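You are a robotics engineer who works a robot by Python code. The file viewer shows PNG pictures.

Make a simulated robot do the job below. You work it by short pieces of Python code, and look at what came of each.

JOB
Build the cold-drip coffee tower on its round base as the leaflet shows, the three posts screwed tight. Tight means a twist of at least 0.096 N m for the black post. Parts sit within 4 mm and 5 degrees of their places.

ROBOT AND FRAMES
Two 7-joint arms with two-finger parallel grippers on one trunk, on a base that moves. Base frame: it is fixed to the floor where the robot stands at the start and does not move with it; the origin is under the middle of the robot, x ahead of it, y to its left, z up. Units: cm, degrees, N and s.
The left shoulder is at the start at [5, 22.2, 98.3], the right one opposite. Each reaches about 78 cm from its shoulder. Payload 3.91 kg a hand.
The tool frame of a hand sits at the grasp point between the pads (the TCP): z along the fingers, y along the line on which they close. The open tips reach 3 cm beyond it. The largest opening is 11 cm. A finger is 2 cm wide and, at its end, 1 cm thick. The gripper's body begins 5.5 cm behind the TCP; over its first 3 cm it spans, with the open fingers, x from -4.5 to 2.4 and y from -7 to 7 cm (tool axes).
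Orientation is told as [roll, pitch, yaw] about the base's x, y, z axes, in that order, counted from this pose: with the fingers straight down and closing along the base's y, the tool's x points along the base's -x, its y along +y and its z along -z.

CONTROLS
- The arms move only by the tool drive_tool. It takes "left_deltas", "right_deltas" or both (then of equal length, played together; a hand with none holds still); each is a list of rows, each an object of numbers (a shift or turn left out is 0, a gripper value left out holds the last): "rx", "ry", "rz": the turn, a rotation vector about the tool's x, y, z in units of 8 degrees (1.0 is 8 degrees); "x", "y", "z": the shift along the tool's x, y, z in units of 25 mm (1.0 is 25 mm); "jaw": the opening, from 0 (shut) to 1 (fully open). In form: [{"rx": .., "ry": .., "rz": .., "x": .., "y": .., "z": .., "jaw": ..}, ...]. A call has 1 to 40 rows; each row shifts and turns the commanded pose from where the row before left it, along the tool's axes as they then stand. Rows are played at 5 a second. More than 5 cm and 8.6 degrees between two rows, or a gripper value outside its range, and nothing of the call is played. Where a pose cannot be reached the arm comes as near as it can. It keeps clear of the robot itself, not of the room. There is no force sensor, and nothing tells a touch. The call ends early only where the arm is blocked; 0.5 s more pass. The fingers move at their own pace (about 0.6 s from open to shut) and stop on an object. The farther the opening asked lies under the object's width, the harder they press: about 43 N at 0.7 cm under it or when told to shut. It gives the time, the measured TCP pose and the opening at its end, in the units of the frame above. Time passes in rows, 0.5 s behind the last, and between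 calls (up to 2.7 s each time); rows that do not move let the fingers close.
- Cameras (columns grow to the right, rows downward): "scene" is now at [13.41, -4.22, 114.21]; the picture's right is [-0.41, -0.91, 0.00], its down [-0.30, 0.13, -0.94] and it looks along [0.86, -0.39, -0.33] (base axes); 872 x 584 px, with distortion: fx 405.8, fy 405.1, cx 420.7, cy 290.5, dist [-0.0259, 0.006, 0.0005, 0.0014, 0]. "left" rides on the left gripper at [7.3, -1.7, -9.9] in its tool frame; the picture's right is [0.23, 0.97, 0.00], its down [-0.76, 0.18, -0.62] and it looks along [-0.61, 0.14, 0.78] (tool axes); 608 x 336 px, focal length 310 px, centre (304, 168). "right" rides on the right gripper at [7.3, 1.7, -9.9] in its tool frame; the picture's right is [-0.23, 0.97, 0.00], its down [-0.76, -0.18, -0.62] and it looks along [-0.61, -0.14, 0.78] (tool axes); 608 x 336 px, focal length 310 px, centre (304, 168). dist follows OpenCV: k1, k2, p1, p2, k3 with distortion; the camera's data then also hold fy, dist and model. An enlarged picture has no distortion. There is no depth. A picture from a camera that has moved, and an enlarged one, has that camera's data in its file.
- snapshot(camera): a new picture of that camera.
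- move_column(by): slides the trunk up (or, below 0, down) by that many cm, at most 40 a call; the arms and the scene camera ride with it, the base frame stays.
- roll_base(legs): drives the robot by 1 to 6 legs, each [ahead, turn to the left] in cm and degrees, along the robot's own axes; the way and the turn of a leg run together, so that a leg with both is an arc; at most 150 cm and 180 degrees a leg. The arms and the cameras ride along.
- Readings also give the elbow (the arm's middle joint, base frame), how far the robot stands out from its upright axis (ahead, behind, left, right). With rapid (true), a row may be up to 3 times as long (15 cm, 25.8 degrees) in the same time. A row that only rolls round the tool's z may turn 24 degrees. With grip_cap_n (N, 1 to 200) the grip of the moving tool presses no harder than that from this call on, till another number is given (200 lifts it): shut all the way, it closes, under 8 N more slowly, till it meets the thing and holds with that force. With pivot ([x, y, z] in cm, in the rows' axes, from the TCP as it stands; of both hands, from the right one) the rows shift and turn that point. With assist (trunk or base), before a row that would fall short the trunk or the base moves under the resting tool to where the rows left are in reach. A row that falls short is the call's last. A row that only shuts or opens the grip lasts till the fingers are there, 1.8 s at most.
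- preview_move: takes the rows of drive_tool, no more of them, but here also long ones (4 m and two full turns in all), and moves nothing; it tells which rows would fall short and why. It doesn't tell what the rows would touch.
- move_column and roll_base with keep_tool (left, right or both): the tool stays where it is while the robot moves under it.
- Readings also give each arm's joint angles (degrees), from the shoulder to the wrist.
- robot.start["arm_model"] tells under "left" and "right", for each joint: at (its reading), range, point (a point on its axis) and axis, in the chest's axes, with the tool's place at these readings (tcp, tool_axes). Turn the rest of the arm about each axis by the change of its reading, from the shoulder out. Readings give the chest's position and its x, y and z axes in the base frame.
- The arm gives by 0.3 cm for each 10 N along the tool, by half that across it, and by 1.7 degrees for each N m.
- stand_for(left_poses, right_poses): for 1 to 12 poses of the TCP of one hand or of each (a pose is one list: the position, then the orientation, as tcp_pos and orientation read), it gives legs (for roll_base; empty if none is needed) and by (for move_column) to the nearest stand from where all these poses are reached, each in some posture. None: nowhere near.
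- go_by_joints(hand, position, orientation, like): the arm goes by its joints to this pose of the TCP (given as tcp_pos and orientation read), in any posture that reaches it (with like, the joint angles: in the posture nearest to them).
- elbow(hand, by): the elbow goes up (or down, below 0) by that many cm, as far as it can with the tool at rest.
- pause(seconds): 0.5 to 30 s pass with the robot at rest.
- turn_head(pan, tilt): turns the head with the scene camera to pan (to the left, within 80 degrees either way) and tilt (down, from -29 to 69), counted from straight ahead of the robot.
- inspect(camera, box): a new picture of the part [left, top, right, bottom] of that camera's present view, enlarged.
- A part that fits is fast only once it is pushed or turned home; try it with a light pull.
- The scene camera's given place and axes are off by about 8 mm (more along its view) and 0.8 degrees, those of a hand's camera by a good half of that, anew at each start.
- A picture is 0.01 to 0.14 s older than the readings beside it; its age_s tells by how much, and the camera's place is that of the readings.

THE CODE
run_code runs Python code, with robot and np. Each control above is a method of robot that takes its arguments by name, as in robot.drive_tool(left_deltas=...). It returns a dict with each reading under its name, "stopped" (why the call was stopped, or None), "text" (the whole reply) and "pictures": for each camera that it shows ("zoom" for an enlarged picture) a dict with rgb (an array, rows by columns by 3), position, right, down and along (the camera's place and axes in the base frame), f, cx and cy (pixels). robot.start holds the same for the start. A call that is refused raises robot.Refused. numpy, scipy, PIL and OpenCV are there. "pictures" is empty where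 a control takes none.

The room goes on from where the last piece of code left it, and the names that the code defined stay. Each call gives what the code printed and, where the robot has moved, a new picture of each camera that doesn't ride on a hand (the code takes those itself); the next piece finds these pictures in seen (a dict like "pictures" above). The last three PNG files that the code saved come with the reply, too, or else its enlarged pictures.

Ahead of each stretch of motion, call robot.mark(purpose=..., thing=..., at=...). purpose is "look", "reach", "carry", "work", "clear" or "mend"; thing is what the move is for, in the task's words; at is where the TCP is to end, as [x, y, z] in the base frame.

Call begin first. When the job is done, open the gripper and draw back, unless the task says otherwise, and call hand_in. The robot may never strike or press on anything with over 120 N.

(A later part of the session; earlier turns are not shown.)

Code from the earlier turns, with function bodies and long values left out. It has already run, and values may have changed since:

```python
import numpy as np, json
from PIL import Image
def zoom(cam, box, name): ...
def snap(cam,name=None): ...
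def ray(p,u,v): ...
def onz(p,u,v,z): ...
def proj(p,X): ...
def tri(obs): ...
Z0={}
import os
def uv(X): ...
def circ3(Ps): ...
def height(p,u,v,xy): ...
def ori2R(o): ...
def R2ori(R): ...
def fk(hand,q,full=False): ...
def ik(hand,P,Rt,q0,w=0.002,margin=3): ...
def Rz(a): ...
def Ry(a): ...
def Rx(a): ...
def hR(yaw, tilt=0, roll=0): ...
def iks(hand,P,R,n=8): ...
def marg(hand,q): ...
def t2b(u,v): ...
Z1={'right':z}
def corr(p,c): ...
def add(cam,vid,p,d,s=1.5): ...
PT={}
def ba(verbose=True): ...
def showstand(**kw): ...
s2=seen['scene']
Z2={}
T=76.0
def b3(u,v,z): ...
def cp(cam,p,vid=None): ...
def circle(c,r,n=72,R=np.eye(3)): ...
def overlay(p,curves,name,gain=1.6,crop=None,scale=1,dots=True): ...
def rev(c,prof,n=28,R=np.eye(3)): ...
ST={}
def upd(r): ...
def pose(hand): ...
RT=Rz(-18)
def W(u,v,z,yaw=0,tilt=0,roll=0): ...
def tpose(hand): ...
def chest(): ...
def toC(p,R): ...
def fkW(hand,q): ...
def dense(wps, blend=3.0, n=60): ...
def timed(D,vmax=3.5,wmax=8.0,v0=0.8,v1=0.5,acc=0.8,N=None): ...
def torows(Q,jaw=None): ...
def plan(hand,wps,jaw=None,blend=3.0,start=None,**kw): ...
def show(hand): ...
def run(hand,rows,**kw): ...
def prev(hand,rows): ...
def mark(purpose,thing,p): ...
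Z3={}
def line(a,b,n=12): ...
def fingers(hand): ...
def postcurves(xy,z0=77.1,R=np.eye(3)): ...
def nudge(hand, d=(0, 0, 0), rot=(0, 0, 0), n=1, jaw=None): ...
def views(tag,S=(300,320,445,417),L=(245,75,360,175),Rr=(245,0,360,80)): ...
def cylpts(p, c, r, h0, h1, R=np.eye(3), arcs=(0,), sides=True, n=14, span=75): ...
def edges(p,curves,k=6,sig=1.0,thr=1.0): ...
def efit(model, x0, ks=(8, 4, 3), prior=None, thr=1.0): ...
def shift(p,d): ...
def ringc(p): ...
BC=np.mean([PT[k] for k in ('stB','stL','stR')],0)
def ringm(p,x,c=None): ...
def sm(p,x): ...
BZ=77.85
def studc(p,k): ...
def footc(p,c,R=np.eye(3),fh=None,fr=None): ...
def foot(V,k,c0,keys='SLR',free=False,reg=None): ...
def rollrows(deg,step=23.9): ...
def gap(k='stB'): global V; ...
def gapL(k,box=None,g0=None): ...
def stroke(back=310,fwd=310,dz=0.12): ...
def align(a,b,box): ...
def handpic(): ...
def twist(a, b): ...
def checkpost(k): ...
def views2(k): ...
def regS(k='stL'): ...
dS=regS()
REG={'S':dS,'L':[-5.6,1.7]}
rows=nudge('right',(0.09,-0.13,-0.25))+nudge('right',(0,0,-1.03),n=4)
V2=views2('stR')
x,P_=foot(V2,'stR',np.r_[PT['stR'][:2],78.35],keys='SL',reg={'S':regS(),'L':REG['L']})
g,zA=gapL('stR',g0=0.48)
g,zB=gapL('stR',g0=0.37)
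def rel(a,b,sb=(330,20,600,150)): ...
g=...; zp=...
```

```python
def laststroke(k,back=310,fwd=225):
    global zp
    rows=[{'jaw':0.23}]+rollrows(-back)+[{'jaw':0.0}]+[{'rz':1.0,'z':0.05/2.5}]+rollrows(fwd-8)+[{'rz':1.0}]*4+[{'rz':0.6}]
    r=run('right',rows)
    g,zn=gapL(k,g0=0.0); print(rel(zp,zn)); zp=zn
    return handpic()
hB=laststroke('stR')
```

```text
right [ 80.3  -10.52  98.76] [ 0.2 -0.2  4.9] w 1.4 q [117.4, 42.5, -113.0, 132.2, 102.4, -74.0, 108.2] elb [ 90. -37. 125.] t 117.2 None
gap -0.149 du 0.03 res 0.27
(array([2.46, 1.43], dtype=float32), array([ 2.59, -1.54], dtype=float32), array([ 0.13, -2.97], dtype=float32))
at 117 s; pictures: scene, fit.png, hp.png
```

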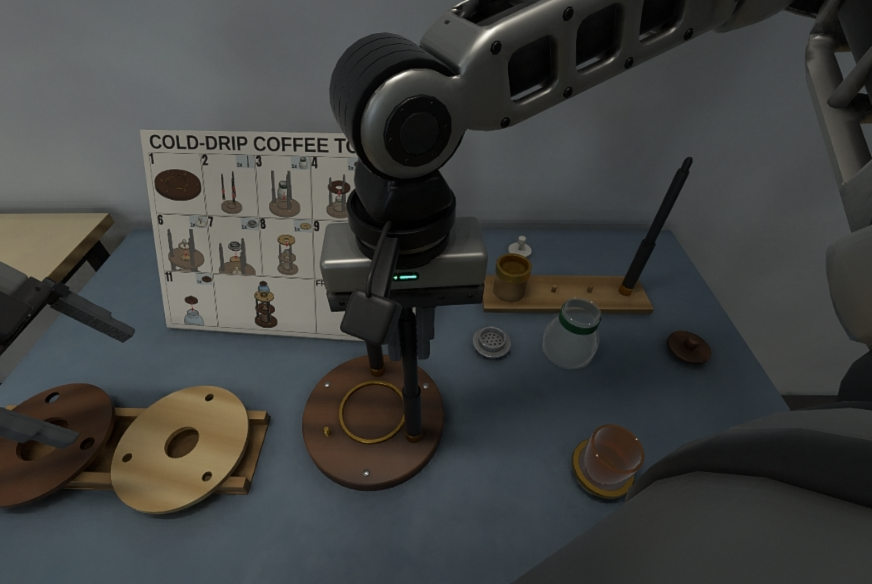

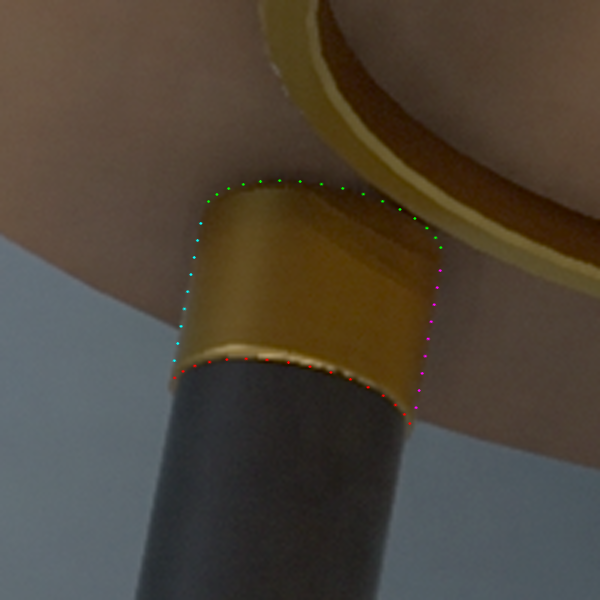

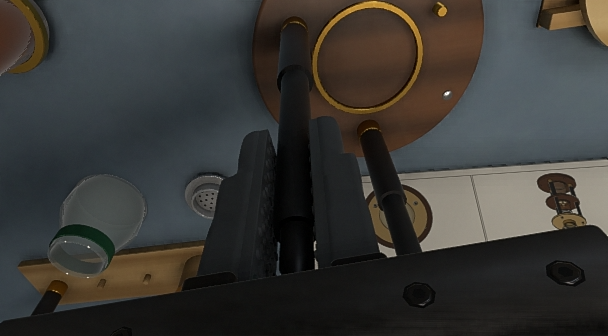

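```python
r=run('right',[{'rz':1.0}]*3+[{'rz':0.6}])
g,zn=gapL('stR',g0=0.0); print(rel(zp,zn)); zp=zn
hB=handpic()
mark('clear','the second post',pose('right')[0]+[0,0,9])
r=run('right',[{'jaw':0.3}])
hC=handpic(); print(twist(hB,hC)); os.remove('hp.png')
```

```text
right [ 80.57 -10.36  98.86] [  0.1  -0.4 -24.1] w 1.4 q [119.5, 41.6, -114.8, 131.9, 103.5, -72.9, 136.7] elb [ 89. -37. 126.] t 118.4 None
gap -0.134 du 0.04 res 0.36
(array([-1.39,  1.22], dtype=float32), array([-0.58,  1.59], dtype=float32), array([0.81, 0.37], dtype=float32))
right [ 80.57 -10.63  98.61] [  0.1  -0.4 -24.6] w 3.29 q [119.4, 41.8, -115.1, 132.1, 103.3, -72.8, 137.2] elb [ 89. -37. 126.] t 119.0 None
(array([-0.03 ,  0.115, -0.575, -0.041, -0.242, -0.127]), 47)
at 119 s; pictures: scene, fit.png
```

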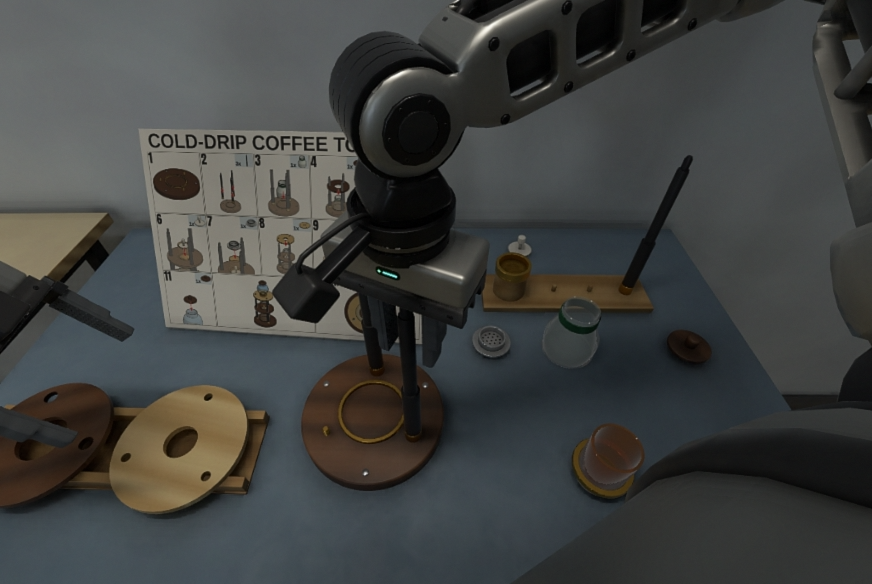

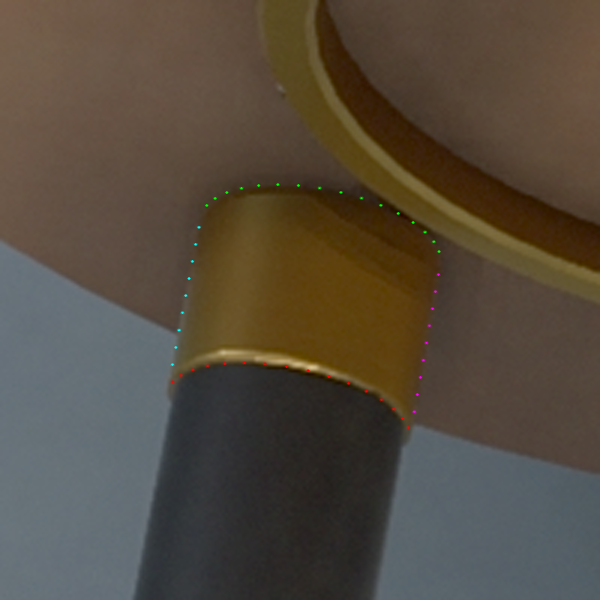

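```python
u0=uv(pose('right')[0]); p3=uv(PT['p3t'])
wps=[W(u0[0],u0[1],109,20),W(p3[0],p3[1],109,140),W(p3[0],p3[1],101,176),W(p3[0],p3[1],97.8,176)]
rows,Q=plan('right',wps,blend=[3.5,3.5,1.5],vmax=3.5,wmax=8.3,v0=0.9,v1=0.4,acc=0.7)
prev('right',rows)
mark('reach','the third post',Q[-1][0])
r=run('right',rows)
d=checkpost('p3t')
```

```text
29 rows: every row is in reach
right [106.74 -45.28  97.71] [  0.1  -0.2 175.8] w 3.29 q [103.8, 86.7, -102.2, 81.0, 90.6, -92.0, -152.4] elb [ 80. -55. 116.] t 125.2 None
post minus tcp [-0.15  0.14  0.09] 0.63
at 125 s; pictures: scene, z1.png
```

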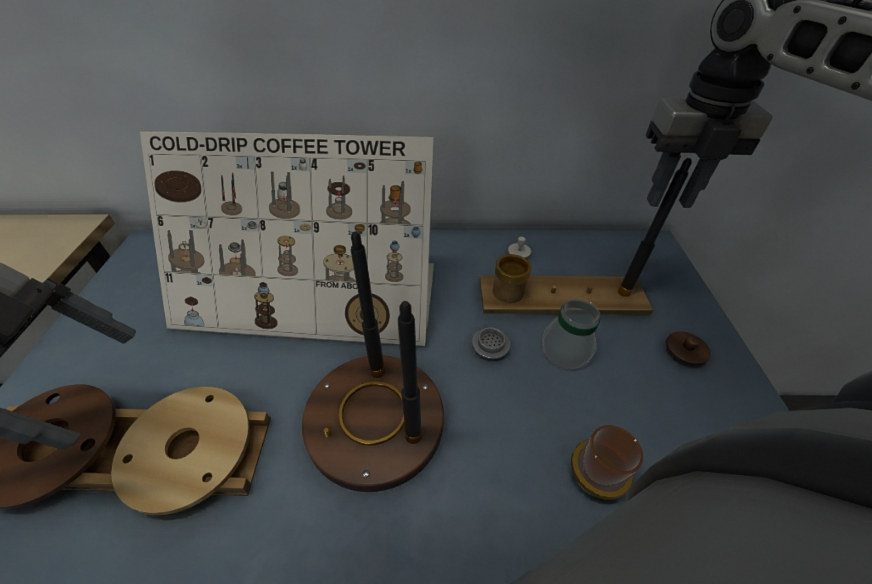

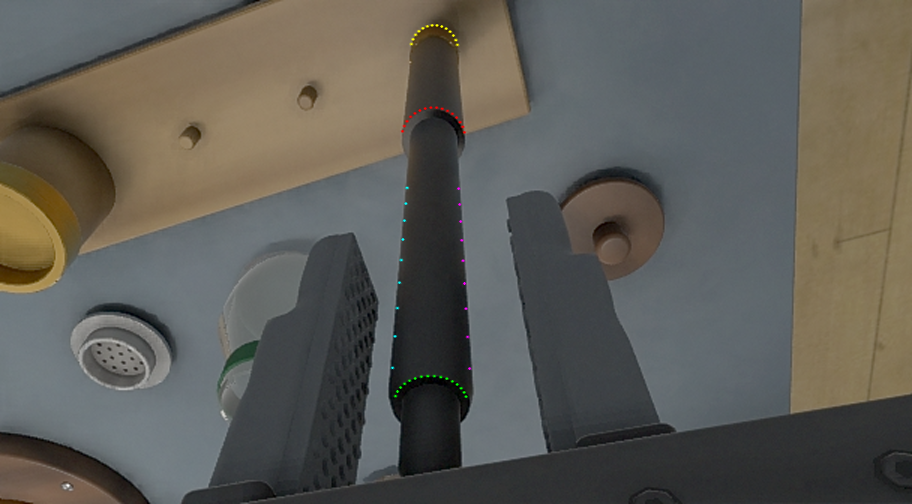

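```python
r=run('right',nudge('right',(-0.1,0.12,0.05))+[{'jaw':0.0}])
u0=uv(pose('right')[0]); sL=uv(PT['stL'])
wps=[W(u0[0],u0[1],108.5,176),W(sL[0]+1.5,sL[1]-2.6,107,258),W(sL[0],sL[1],103.5,264),W(sL[0],sL[1],101.2,264)]
rows,Q=plan('right',wps,blend=[4,3,1.5],vmax=3.0,v0=0.4,v1=0.3,acc=0.5)
prev('right',rows)
mark('carry','the third post',Q[-1][0])
r=run('right',rows)
V2=views2('stL'); p,R=pose('right')
def regS2():
    c=proj(cp('scene',s2),[PT['scrF']])[0]; z=zoom('scene',[int(c[0]-72),int(c[1]-70),int(c[0]+73),int(c[1]+27)],'z1.png'); os.remove('z1.png')
    p=cp('scene',z); d,e=efit(lambda x:[(shift(p,x),footc(p,np.r_[PT['stR'][:2],BZ-0.01]))],[0,0],ks=(6,3),prior=[20,20]); return d
dS=regS2()
x,P_=foot(V2,'stL',p+R@[0,0,20.9],keys='SL',reg={'S':dS})
print('in hand',R.T@(x-p))
```

```text
right [106.58 -45.3   97.84] [  0.   -0.2 175.8] w 1.38 q [103.9, 87.0, -102.0, 81.7, 90.6, -92.2, -152.1] elb [ 79. -55. 116.] t 125.8 None
27 rows: every row is in reach
right [ 80.22   0.27 101.19] [ -0.1  -0.  -95.9] w 1.37 q [105.8, 23.6, -97.4, 111.1, 103.4, -83.9, -149.2] elb [ 91. -26. 123.] t 131.5 None
S reg [-0.6 -0.4] 0; L reg [-1.5  5.6] 0.22; 
foot [80.09  0.39 80.31] minus stud [-0.45  0.25  1.31] 0.55
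in hand [ 0.10449292 -0.11117442 20.87709876]
at 132 s; pictures: scene, fit.png
```

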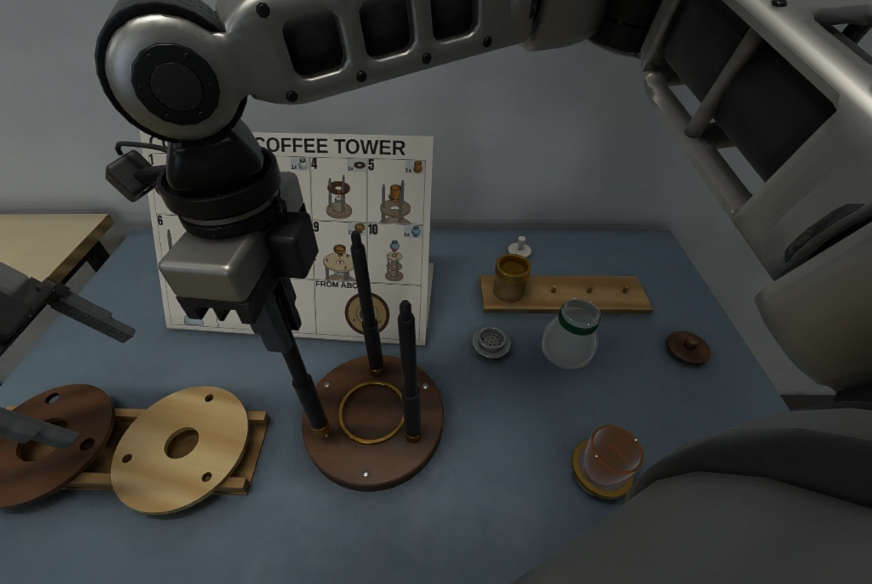

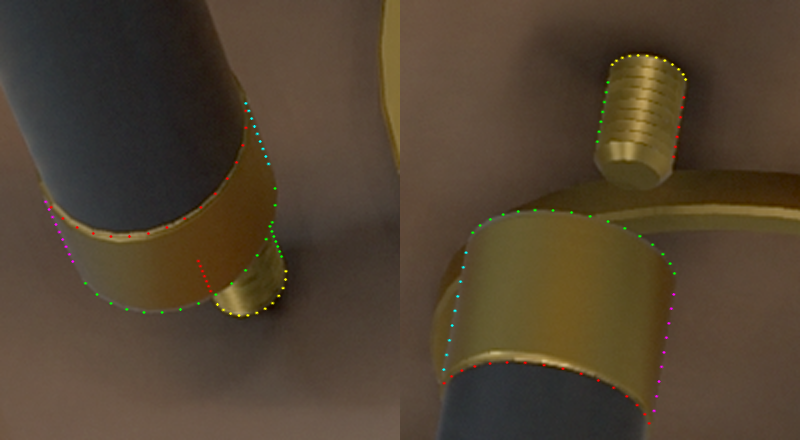

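```python
REG={'S':dS,'L':[-1.5,5.6]}; V=V2
r=run('right',nudge('right',(0.42,-0.25,-0.5),n=2)+nudge('right',(0,0,-0.5),n=2))
V2=views2('stL'); x,P_=foot(V2,'stL',np.r_[PT['stL'][:2],79.3],keys='SL',reg={'S':regS2()})
```

```text
right [ 80.77   0.03 100.27] [ -0.1  -0.1 -95.9] w 1.37 q [104.8, 24.4, -98.2, 111.2, 102.0, -83.4, -149.9] elb [ 91. -27. 122.] t 132.7 None
S reg [-0.2 -0.5] 0; L reg [-1.4  5.7] 0.22; 
foot [80.68  0.12 79.43] minus stud [ 0.14 -0.02  0.42] 0.52
at 133 s; pictures: scene, fit.png
```

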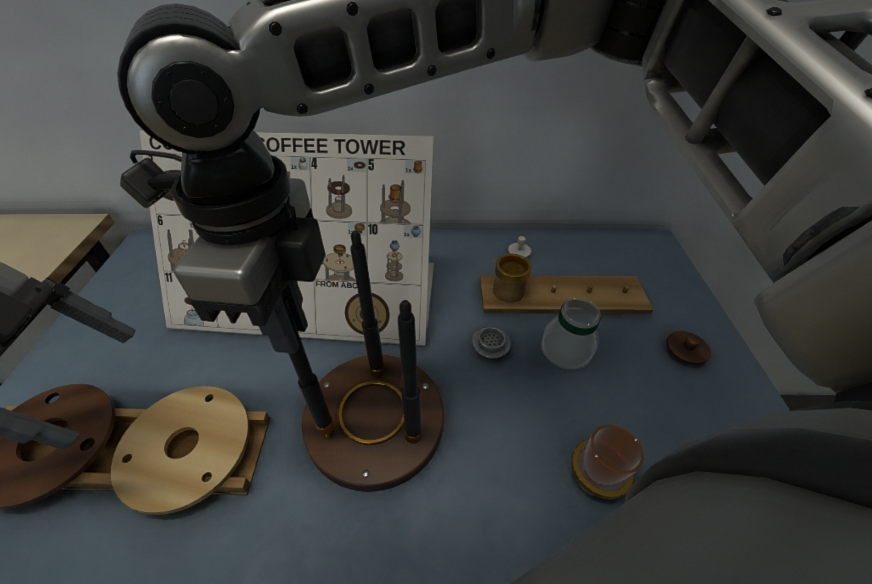

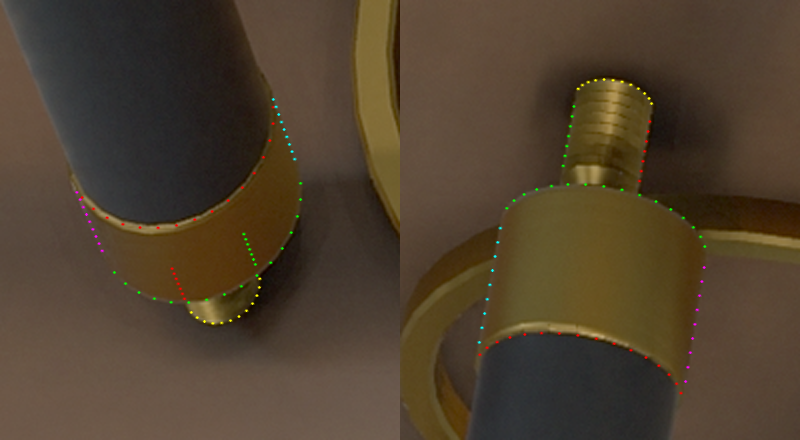

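```python
r=run('right',nudge('right',(-0.10,0.02,-0.25))+nudge('right',(0,0,-1.02),n=4))
V2=views2('stL'); x,P_=foot(V2,'stL',np.r_[PT['stL'][:2],78.35],keys='SL',reg={'S':regS2(),'L':REG['L']}); print('gap',x[2]-BZ)
```

```text
right [80.58  0.19 99.29] [ -0.1   0.1 -95.9] w 1.37 q [103.6, 24.2, -98.9, 111.6, 100.4, -82.4, -149.3] elb [ 91. -27. 121.] t 134.0 None
S reg [-0.7 -1. ] 0; L reg [-1.5  5.6] 0; 
foot [80.56  0.13 78.34] minus stud [ 0.02 -0.   -0.67] 0.49
gap 0.4907068168390225
at 134 s; pictures: scene, fit.png
```

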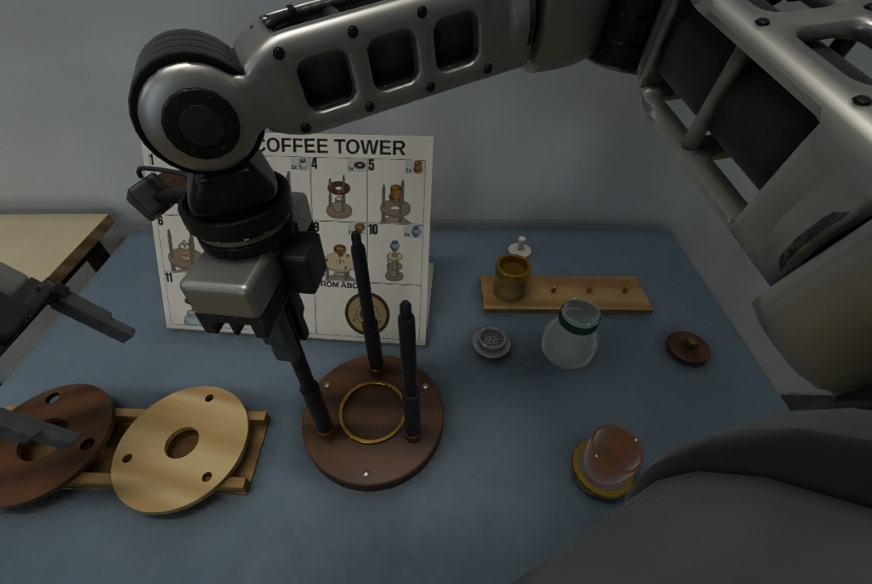

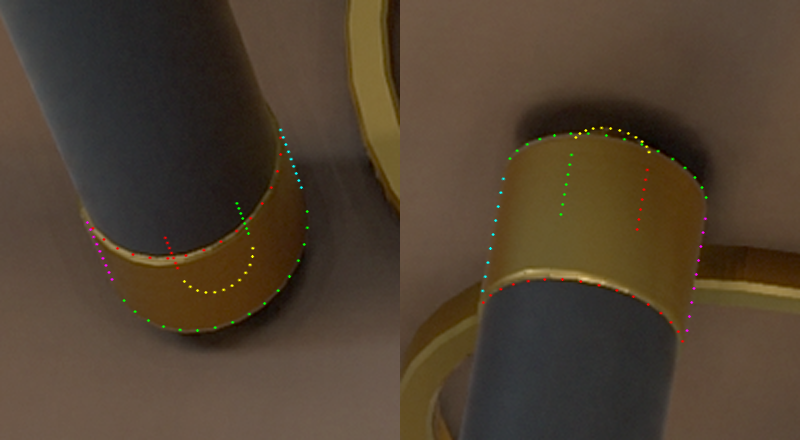

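```python
mark('work','the third post',pose('right')[0]-[0,0,0.5])
def rel(a,b,sb=(380,150,600,330)): 
    s=align(a,b,sb)[0]; f=align(a,b,(255,170,345,240))[0]; return s,f,(f-s).round(2)
g,zA=gapL('stL',g0=0.48)
r=run('right',rollrows(310))
g,zB=gapL('stL',g0=0.37); print(rel(zA,zB))
```

```text
gap 0.491 du 0.01 res 0.27
right [80.89  0.11 99.22] [ -0.1   0.2 -45.7] w 1.37 q [130.6, 12.6, -128.4, 111.5, 123.8, -55.3, 148.9] elb [ 85. -24. 134.] t 137.3 None
gap 0.378 du 0.01 res 0.26
(array([-1.15,  0.53], dtype=float32), array([-0.06, -3.93], dtype=float32), array([ 1.09, -4.46], dtype=float32))
at 137 s; pictures: scene, fit.png
```

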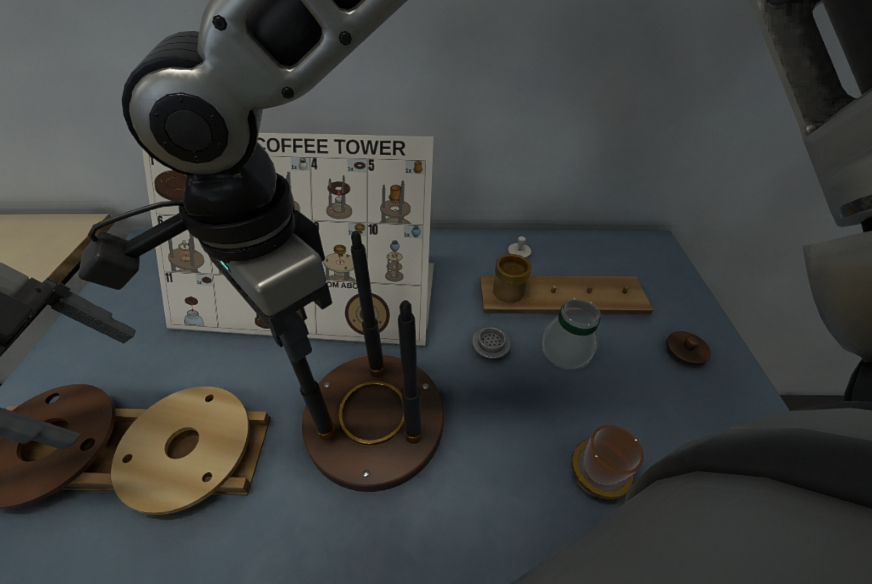

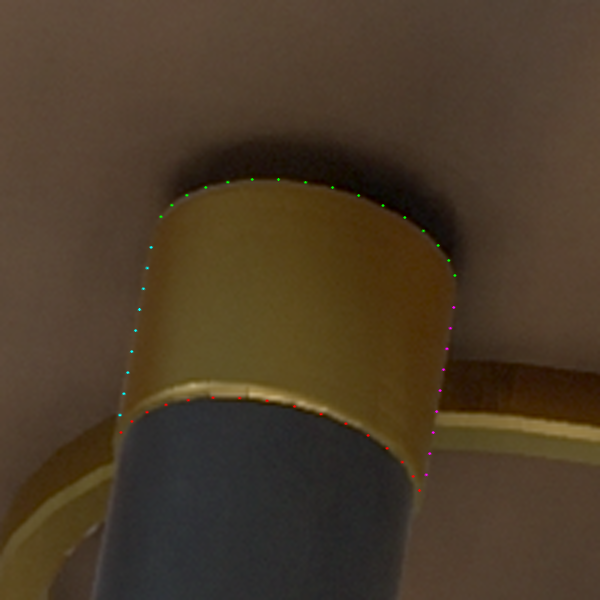

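```python
zp=zB
for i in range(3):
    r=stroke(back=312 if i==0 else 308,fwd=308,dz=0.11)
    if r['stopped']: break
    g,zn=gapL('stL',g0=g-0.11); print(rel(zp,zn)); zp=zn
```

```text
right [80.88  0.   98.97] [  0.1  -0.1 -41.9] w 1.38 q [129.3, 13.4, -127.2, 111.6, 122.0, -56.5, 146.4] elb [ 85. -24. 133.] t 145.0 None
gap 0.271 du 0.00 res 0.26
(array([-1.05, -0.63], dtype=float32), array([-0.55, -5.78], dtype=float32), array([ 0.5 , -5.15], dtype=float32))
right [80.87  0.08 98.85] [  0.2   0.  -42. ] w 1.38 q [128.1, 14.3, -126.0, 111.6, 120.5, -57.6, 147.4] elb [ 86. -24. 132.] t 152.4 None
gap 0.161 du 0.01 res 0.26
(array([1.19, 0.11], dtype=float32), array([ 2.13, -4.36], dtype=float32), array([ 0.94, -4.47], dtype=float32))
right [80.79  0.09 98.66] [  0.   -0.1 -42.1] w 1.38 q [126.7, 15.1, -124.7, 111.6, 118.8, -58.8, 148.4] elb [ 86. -25. 132.] t 160.1 None
gap 0.049 du 0.01 res 0.31
(array([-0.68,  0.12], dtype=float32), array([ 0.19, -4.58], dtype=float32), array([ 0.87, -4.7 ], dtype=float32))
at 160 s; pictures: scene, fit.png
```

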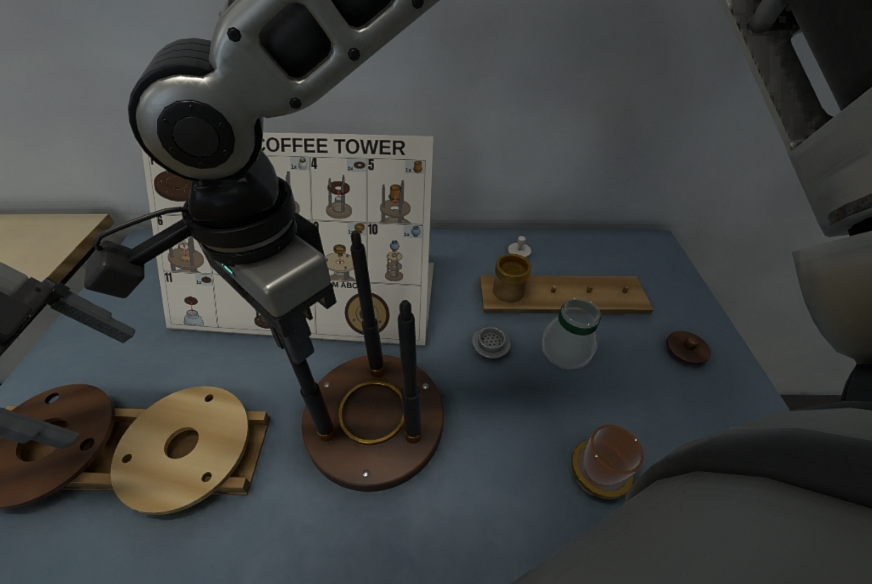

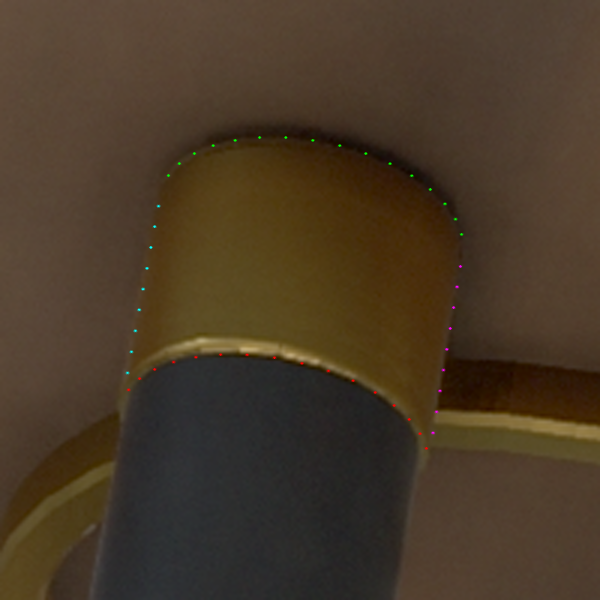

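```python
hB=laststroke('stL',back=308,fwd=245)
print('free yaw would be',-42.1+308-245-36.8)
```

```text
right [80.71  0.16 98.48] [  0.2   0.  -15.1] w 1.39 q [123.3, 17.0, -121.1, 111.7, 115.3, -61.9, 123.6] elb [ 87. -25. 130.] t 167.7 None
gap -0.008 du 0.01 res 0.24
(array([0.78, 0.98], dtype=float32), array([ 1.42, -1.81], dtype=float32), array([ 0.64, -2.79], dtype=float32))
free yaw would be -15.90000000000002
at 168 s; pictures: scene, fit.png, hp.png
```

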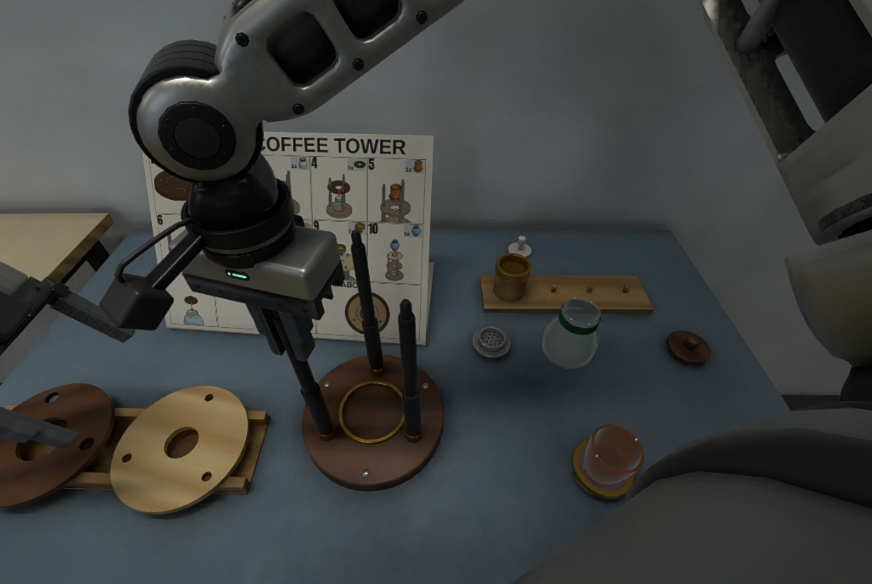

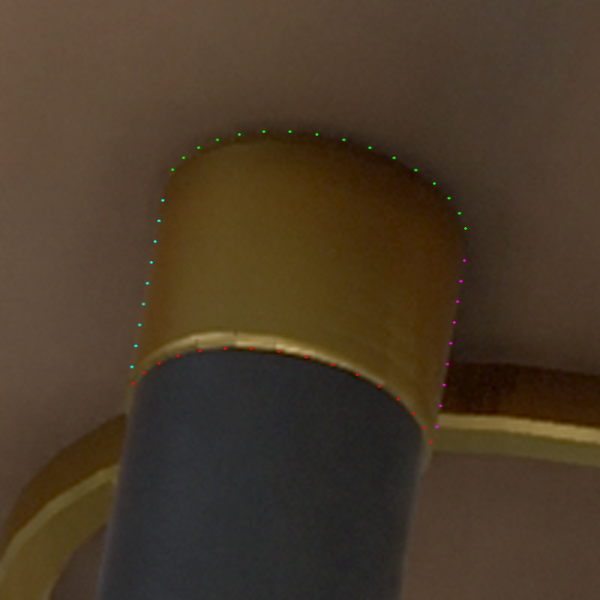

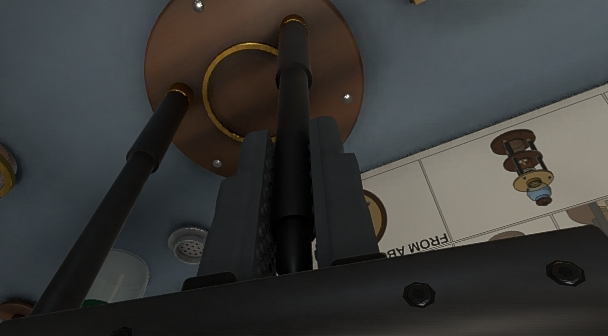

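```python
mark('clear','the third post',pose('right')[0]+[0,0,9])
r=run('right',[{'jaw':0.3}])
hC=handpic(); print(twist(hB,hC)); os.remove('hp.png'); os.remove('fit.png')
Z5={'jar':zoom('scene',[500,280,645,377],'z1.png'),'Ljar':zoom('left',[260,150,370,215],'z2.png'),'Lcup':zoom('left',[175,140,285,205],'z3.png')}
```

```text
right [80.84 -0.05 98.58] [  0.1   0.1 -15.5] w 3.3 q [123.6, 17.3, -121.2, 112.0, 115.4, -62.0, 124.0] elb [ 87. -25. 130.] t 168.2 None
(array([-0.05 , -0.013, -0.567, -0.021, -0.236,  0.098]), 31)
at 168 s; pictures: scene, z1.png, z2.png, z3.png
```

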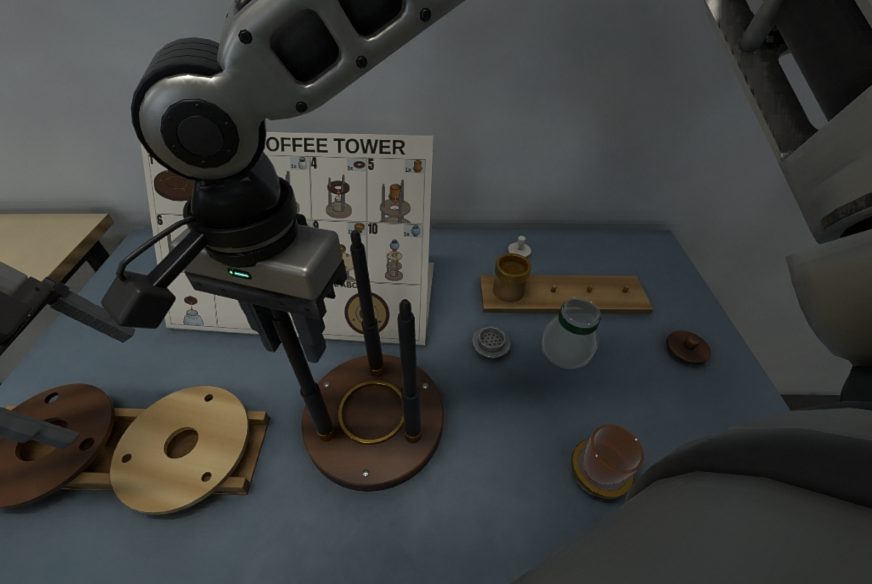

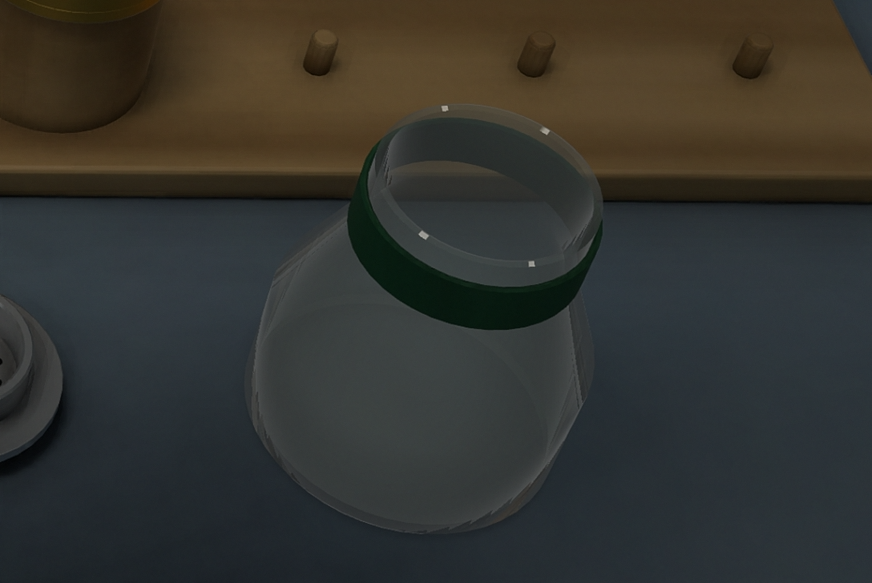

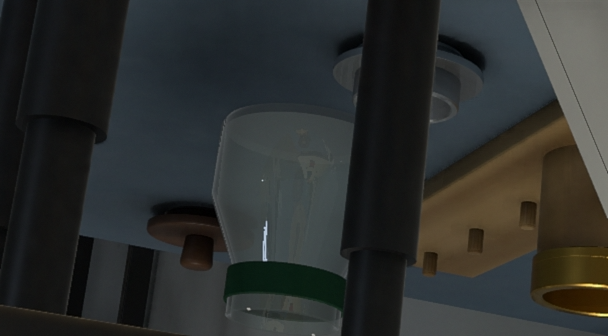

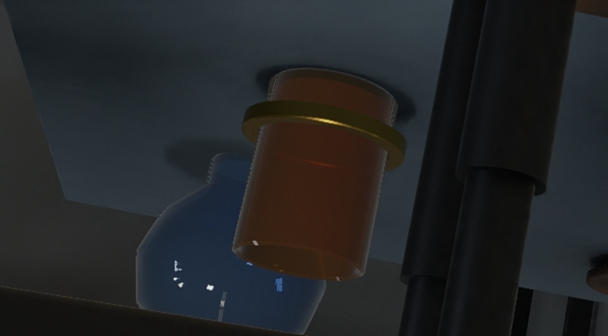

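```python
jt,e=tri([(cp('scene',Z5['jar']),487,187),(cp('scene',Z0['jar'],'s0'),608,177),(cp('right',Z3['Rt'],'r3'),124,244),(cp('scene',Z1['filt'],'s1'),519,247)]); print(uv(jt),e)
pj=[cp('scene',Z5['jar']),cp('scene',Z0['jar'],'s0'),cp('left',Z5['Ljar'])]
def jm(p,x): return cylpts(p,np.r_[x[:2],0],x[2],x[3]+.1,x[4]-.1,arcs=(x[3],x[4]),n=20)
xj,e=efit(lambda x:[(p,jm(p,x)) for p in pj[:2]],[jt[0],jt[1],2.7,jt[2]-2.0,jt[2]-0.7],ks=(12,8,4,3)); print(uv(np.r_[xj[:2],0]),xj[2:],e)
JAR=[(0,3.75),(3.9,3.8),(xj[3]-T,xj[2]),(xj[4]-T,xj[2]),(jt[2]-T,2.5)]
a=overlay(pj[0],rev(np.r_[xj[:2],T],JAR,40),None,crop=(200,50,650,560)); b=overlay(pj[1],rev(np.r_[xj[:2],T],JAR,40),None,crop=(400,50,800,560))
Image.fromarray(np.hstack([a,b])).save('z1.png')
ct,e=tri([(cp('scene',Z2['cup'],'s2'),366,392),(cp('scene',Z0['cup'],'s0'),193,208),(cp('left',Z5['Lcup']),299,260),(cp('right',Z1['Rc'],'r1'),436,225)]); print(uv(ct),e)
CUP=[(0,2.7),(1.3,3.45),(1.9,3.45),(ct[2]-T,2.75),(ct[2]-T,2.5)]
a=overlay(cp('scene',Z2['cup'],'s2'),rev(np.r_[ct[:2],T],CUP,40),None,crop=(200,300,480,560),scale=1.5); b=overlay(cp('scene',Z0['cup'],'s0'),rev(np.r_[ct[:2],T],CUP,40),None,crop=(40,150,340,475),scale=1.2); c=overlay(cp('left',Z5['Lcup']),rev(np.r_[ct[:2],T],CUP,40),None,crop=(200,40,440,300),scale=1.5)
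Image.fromarray(np.hstack([a,b,c])).save('z2.png')
```

```text
[ 95.71941513 -33.28329347  84.37575629] [0.14863517312026445, 0.1380063697813302, 0.10060776899040473, 0.04380588293269064]
[ 95.45343901 -33.1846638    0.        ] [ 2.6766043  82.62191833 84.0859312 ] 0.4676810098307193
[ 76.82573538 -32.60582141  83.38441302] [0.08086082119471663, 0.03292745121040307, 0.04250829960256354, 0.08456036882852208]
at 168 s; pictures: z1.png, z2.png
```

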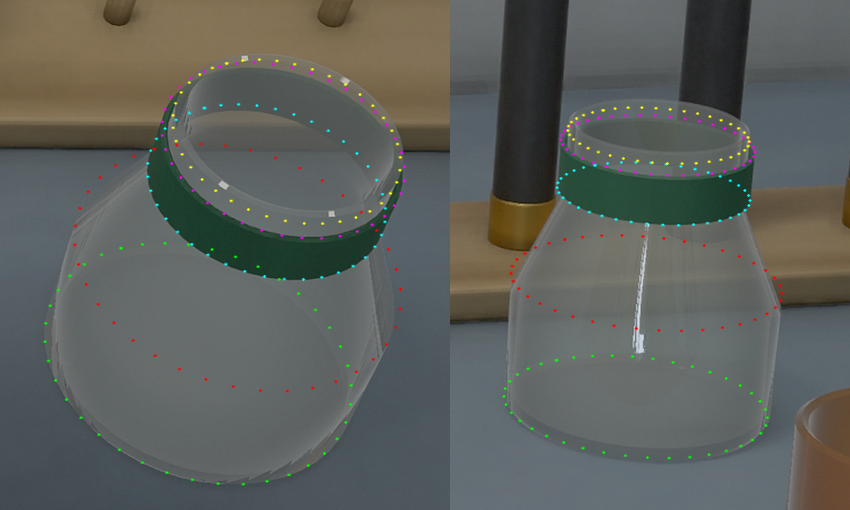

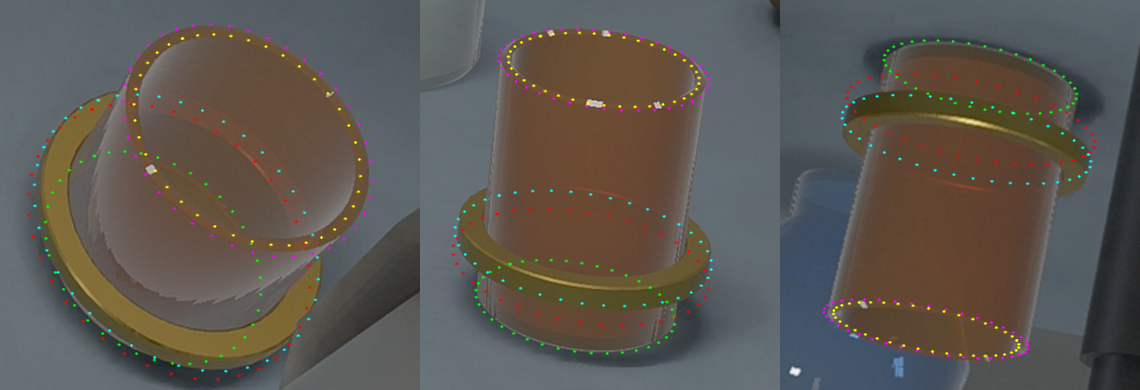

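```python
def boxpts(lo,hi,step=0.35,R=np.eye(3),c=np.zeros(3),edges_only=False):
    ax=[np.linspace(l,h,max(2,int(np.ceil((h-l)/step))+1)) for l,h in zip(lo,hi)]
    G=np.stack(np.meshgrid(*ax,indexing='ij'),-1).reshape(-1,3)
    on=(np.isclose(G,lo)|np.isclose(G,hi)).sum(1)
    return G[on>=(2 if edges_only else 1)]@R.T+c
def handparts(hand,w,eo=False,step=0.35):
    s=1 if hand=='right' else -1; h=w/2; P={}
    kw=dict(step=step,edges_only=eo)
    P['finger']=np.vstack([boxpts([-1,a if sg>0 else -b,z0],[1,b if sg>0 else -a,z1],**kw) for sg in (1,-1) for a,b,z0,z1 in [(h,h+1.0,0.7,3),(h,h+1.4,-4.2,0.7),(h,h+1.5,-5.5,-4.2)]])
    P['body']=np.vstack([boxpts([-1.95,-5.8,-7.5],[1.95,5.8,-5.5],**kw),boxpts([-2.4,-6.0,-11],[2.4,6.0,-7.5],**kw)])
    P['bulge']=boxpts([-4.5,-1.8,-11],[-1.9,1.8,-5.9],**kw)
    Rc=np.array([[-0.23*s,0.97,0],[-0.76,-0.18*s,-0.62],[-0.61,-0.14*s,0.78]]).T
    P['cam']=boxpts([-1.7,-1.6,-2.6],[1.7,1.6,0.1],R=Rc,c=np.array([7.3,1.7*s,-9.9]),**kw)
    a=np.array([7.8,1.8*s,-11.6]); b=np.array([3.2,0.7*s,-13.5])
    P['bracket']=np.vstack([line(a+d,b+d,14) for d in ([0,.8,.5],[0,-.8,.5],[0,.8,-.5],[0,-.8,-.5])])
    P['wrist']=np.vstack([circle([0,0,z],3.7,40) for z in np.arange(-22,-10.9,3.6 if eo else 0.7)])
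    return P
z=zoom('scene',[80,120,380,380],'z1.png'); p,R=pose('right')
_=overlay(cp('scene',z),[v@R.T+p for v in handparts('right',3.3,True).values()],'z1.png',scale=1.6,gain=2)
```

```text
at 168 s; pictures: z1.png
```

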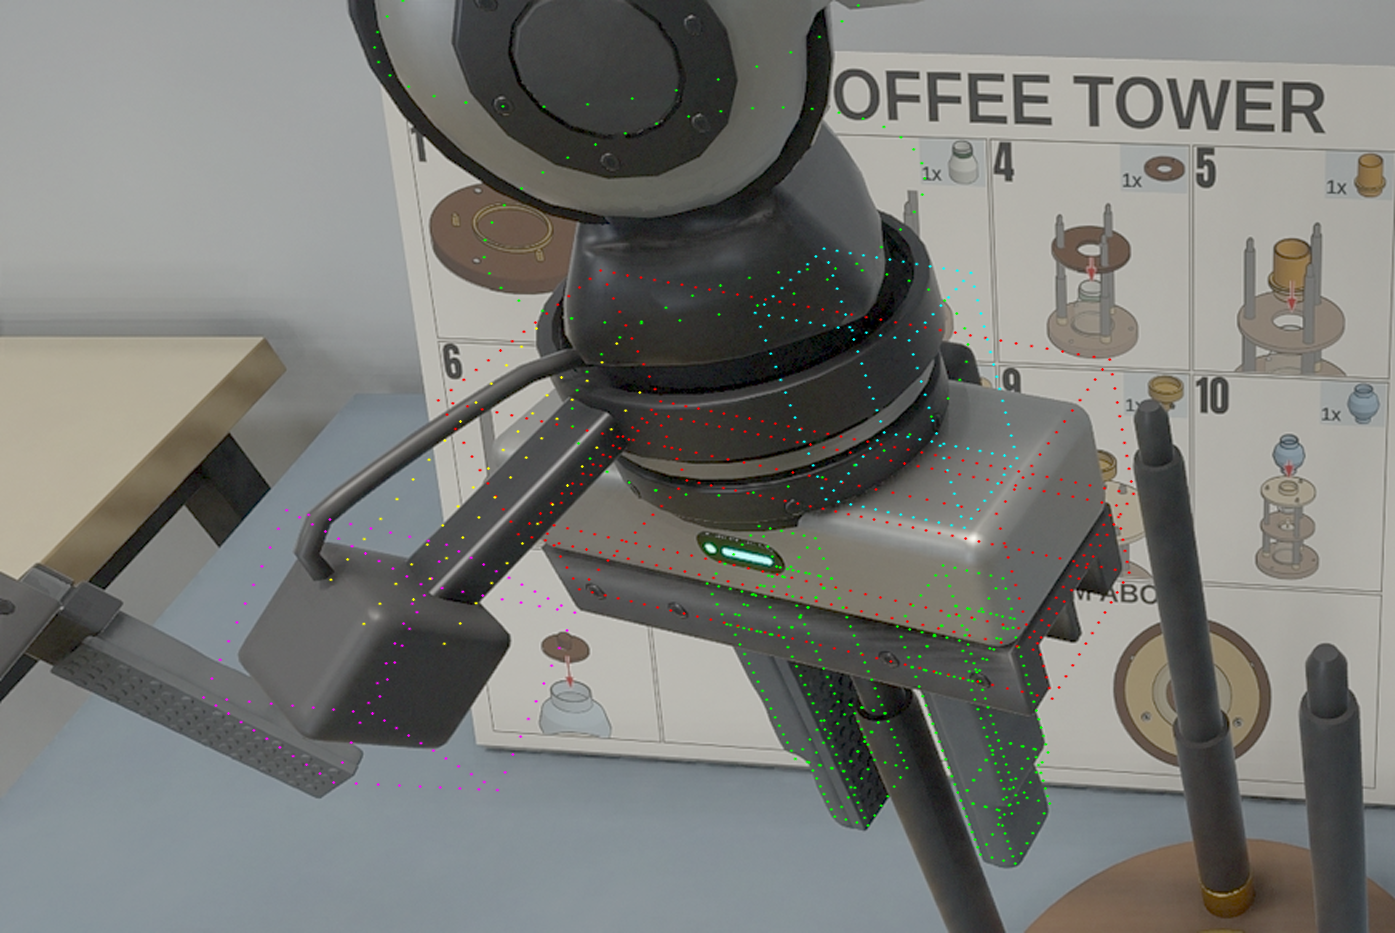

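```python
import inspect as _i
_hp=handparts
def handparts(hand,w,eo=False,step=0.35):
    P=_hp(hand,w,eo,step); s=1 if hand=='right' else -1; kw=dict(step=step,edges_only=eo)
    Rc=np.array([[-0.23*s,0.97,0],[-0.76,-0.18*s,-0.62],[-0.61,-0.14*s,0.78]]).T
    P['cam']=boxpts([-1.4,-1.4,-2.6],[1.4,1.4,0.1],R=Rc,c=np.array([7.3,1.7*s,-9.9]),**kw)
    P['body']=np.vstack([boxpts([-1.95,-5.6,-7.5],[1.95,5.6,-5.5],**kw),boxpts([-2.4,-5.8,-10.6],[2.4,5.8,-7.3],**kw)])
    return P
OB={}
def cylob(name,xy,segs): OB[name]=(np.array(xy[:2]),segs)
for k in ('stB','stL','stR'): cylob(k,PT[k],[(BZ,BZ+10.35,1.02),(BZ+10.35,BZ+22.35,0.7),(BZ+22.35,BZ+24.3,0.5)])
cylob('base',BC,[(T,BZ+0.4,9.1)])
JC=b3(95.6,-33.25,T); cylob('jar',JC,[(T,T+4.3,3.7),(T+4.3,T+5.4,3.4),(T+5.4,T+6.4,2.95),(T+6.4,T+8.5,2.68)])
cylob('cup',ct,[(T,T+7.4,2.7),(T+1.9,T+2.5,3.4)]); cylob('globe',b3(73.6,-47.3,0),[(T,T+11,4.7)])
cylob('lid',PT['lidk'],[(T,T+3,3.3)]); cylob('sieve',PT['sieve'],[(T,T+2.3,3)]); cylob('valve',PT['valve'],[(T,83.2,2.7)]); cylob('filter',PT['filt'],[(T,79.2,2.2)])
cylob('dark',PT['dC'],[(T,78.7,7.8)]); cylob('light',PT['lC'],[(T,78.7,7.8)])
def dist_ob(X,name):
    xy,segs=OB[name]; r=np.linalg.norm(X[:,:2]-xy,axis=1); d=np.full(len(X),1e9)
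    for z0,z1,rr in segs:
        a=r-rr; b=np.maximum(z0-X[:,2],X[:,2]-z1)
        d=np.minimum(d,np.where((a>0)|(b>0),np.hypot(np.maximum(a,0),np.maximum(b,0)),np.maximum(a,b)))
    return d
LF=np.array([b3(96.1,-11.8,76.4),b3(98.2,29.7,76.8),b3(109.7,-12.8,102.7)])
def dist_leaf(X):
    e1=LF[1]-LF[0]; e2=LF[2]-LF[0]; L1,L2=np.linalg.norm(e1),np.linalg.norm(e2); e1/=L1; e2=e2/L2
    D=X-LF[0]; a=np.clip(D@e1,0,L1); b=np.clip(D@e2,0,L2); return np.linalg.norm(D-a[:,None]*e1-b[:,None]*e2,axis=1)
def clear(hand,Q,w,skip=(),load=None,lim=2.5):
    ws=[w]*len(Q) if np.isscalar(w) else w; best={}; cache={}
    for i,((p,R),w_) in enumerate(zip(Q,ws)):
        if w_ not in cache:
            cache[w_]=handparts(hand,w_)
            if load is not None: cache[w_]['load']=load
        for part,v in cache[w_].items():
            X=v@R.T+p
            ds={n:dist_ob(X,n).min() for n in OB if n not in skip and np.linalg.norm(OB[n][0]-p[:2])<35}
            ds['leaflet']=dist_leaf(X).min(); ds['table']=X[:,2].min()-T
            for n,d in ds.items():
                if d<best.get((part,n),(lim,))[0]: best[(part,n)]=(round(float(d),2),i)
    print('clear:',sorted([(v[0],k[0],k[1],v[1]) for k,v in best.items()])[:12])
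def iktrack(hand,Q,every=3):
    q=np.array(ST[hand+'_joint angles'])
    for i,(p,R) in enumerate(Q):
        q,e=ik(hand,*toC(p,R),q,w=0.01)
        if i%every==0 or i==len(Q)-1: print(i,q.round(0),round(e,2),uv(fkW(hand,q)[2][3]).round(0))
RJ=RT@hR(120,60,180); zt=RJ[:,2]
GJ=JC+[0,0,7.6]-2.0*zt     # TCP: tips 1 cm past the jar's axis
u0=uv(pose('right')[0])
wps=[W(u0[0],u0[1],109,-20),(b3(92,-28,106),RT@hR(125,30,180)),(GJ-8*zt+[0,0,2],RJ),(GJ-4.5*zt,RJ)]
rows,Q=plan('right',wps,blend=[3.5,8,2],jaw={6:0.72},vmax=3.5,v0=0.8,v1=0.6,acc=0.6)
clear('right',Q,[3.3]*7+[7.9]*(len(Q)-7)); prev('right',rows)
GP=np.r_[BC[:2],BZ+7.6]-2.0*zt
Q2=timed(dense([Q[-1],(GJ,RJ),(GJ+[0,0,4],RJ),(GP+[0,0,2]-12*RT@np.array([np.cos(np.radians(120)),np.sin(np.radians(120)),0]),RJ),(GP+[0,0,2],RJ),(GP,RJ)],1))
clear('right',Q2,5.36,skip=('jar',)); iktrack('right',Q+Q2,4)
```

```text
clear: [(0.85, 'finger', 'stL', 0), (1.93, 'body', 'stL', 0), (2.45, 'finger', 'jar', 23)]
23 rows: every row is in reach
clear: [(0.25, 'finger', 'stB', 15), (0.25, 'finger', 'stR', 13), (1.7, 'body', 'stB', 14), (1.74, 'body', 'stR', 15), (2.44, 'cam', 'stB', 14)]
0 [ 123.   18. -121.  112.  115.  -62.  124.] 0.0 [ 87. -25. 130.]
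4 [ 130.   20. -115.  109.  124.  -71.  122.] 0.0 [ 86. -27. 133.]
8 [ 136.   50. -121.  119.  126.  -75.  121.] 0.0 [ 86. -42. 129.]
12 [ 139.   82. -126.  117.  124.  -88.  113.] 0.0 [ 80. -54. 119.]
16 [ 134.   96. -134.   95.  129.  -92.   88.] 0.01 [ 76. -57. 113.]
20 [  87.   79. -124.   56.  161.  -97.   49.] 0.07 [ 82. -53. 114.]
24 [  73.   78. -113.   59.  161.  -91.   48.] 0.0 [ 83. -52. 112.]
28 [  76.   84. -109.   76.  157.  -82.   57.] 0.01 [ 81. -54. 113.]
32 [  77.   79. -109.   97.  154.  -60.   69.] 0.0 [ 82. -52. 113.]
36 [  78.   67. -111.  109.  150.  -38.   82.] 0.0 [ 86. -48. 112.]
39 [  75.   61. -111.  108.  150.  -32.   82.] 0.0 [ 88. -45. 111.]
at 168 s; pictures: scene
```

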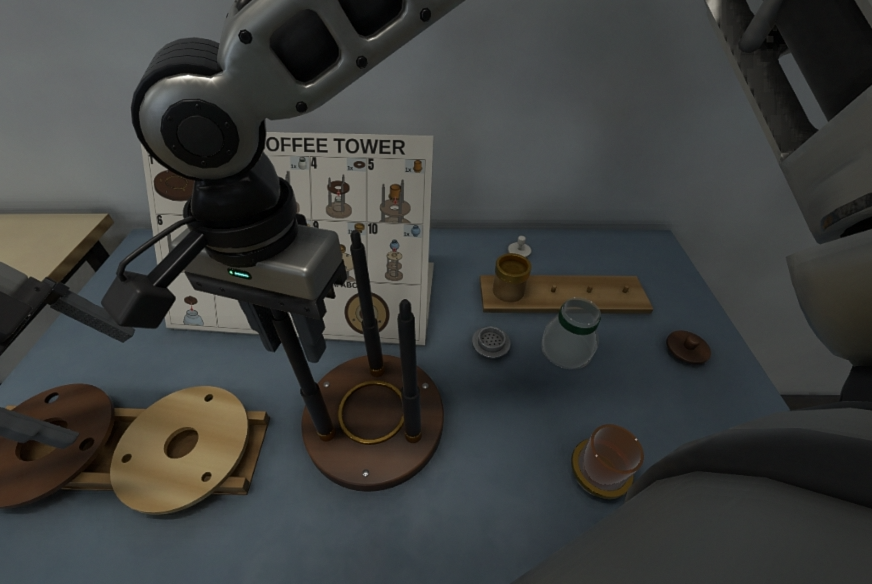

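```python
mark('reach','the jar',GJ)
r=run('right',rows)
pr5=snap('right','r.png')
def jarc(p,c): return cylpts(p,c,2.68,6.6,7.75,arcs=(6.5,7.85),n=20)
z=zoom('right',[180,0,440,190],'z1.png'); p_=cp('right',z); zs=zoom('scene',[500,280,645,377],'z2.png'); ps_=cp('scene',zs)
x,e=efit(lambda x:[(q,jarc(q,x)) for q in (p_,ps_)],JC,ks=(10,6,3)); print(uv(x),e)
overlay(p_,jarc(p_,x),'z1.png',scale=1.4); _=overlay(ps_,jarc(ps_,x),'z2.png')
```

```text
right [ 98.1  -38.23  86.82] [ -0.1  60.1 -60.2] w 7.87 q [72.2, 78.5, -111.8, 59.5, 160.7, -90.9, 47.8] elb [ 82. -53. 113.] t 173.3 None
[ 95.33885664 -33.13689082  76.23012588] 0.45195861956998573
at 173 s; pictures: scene, r.png, z1.png, z2.png
```

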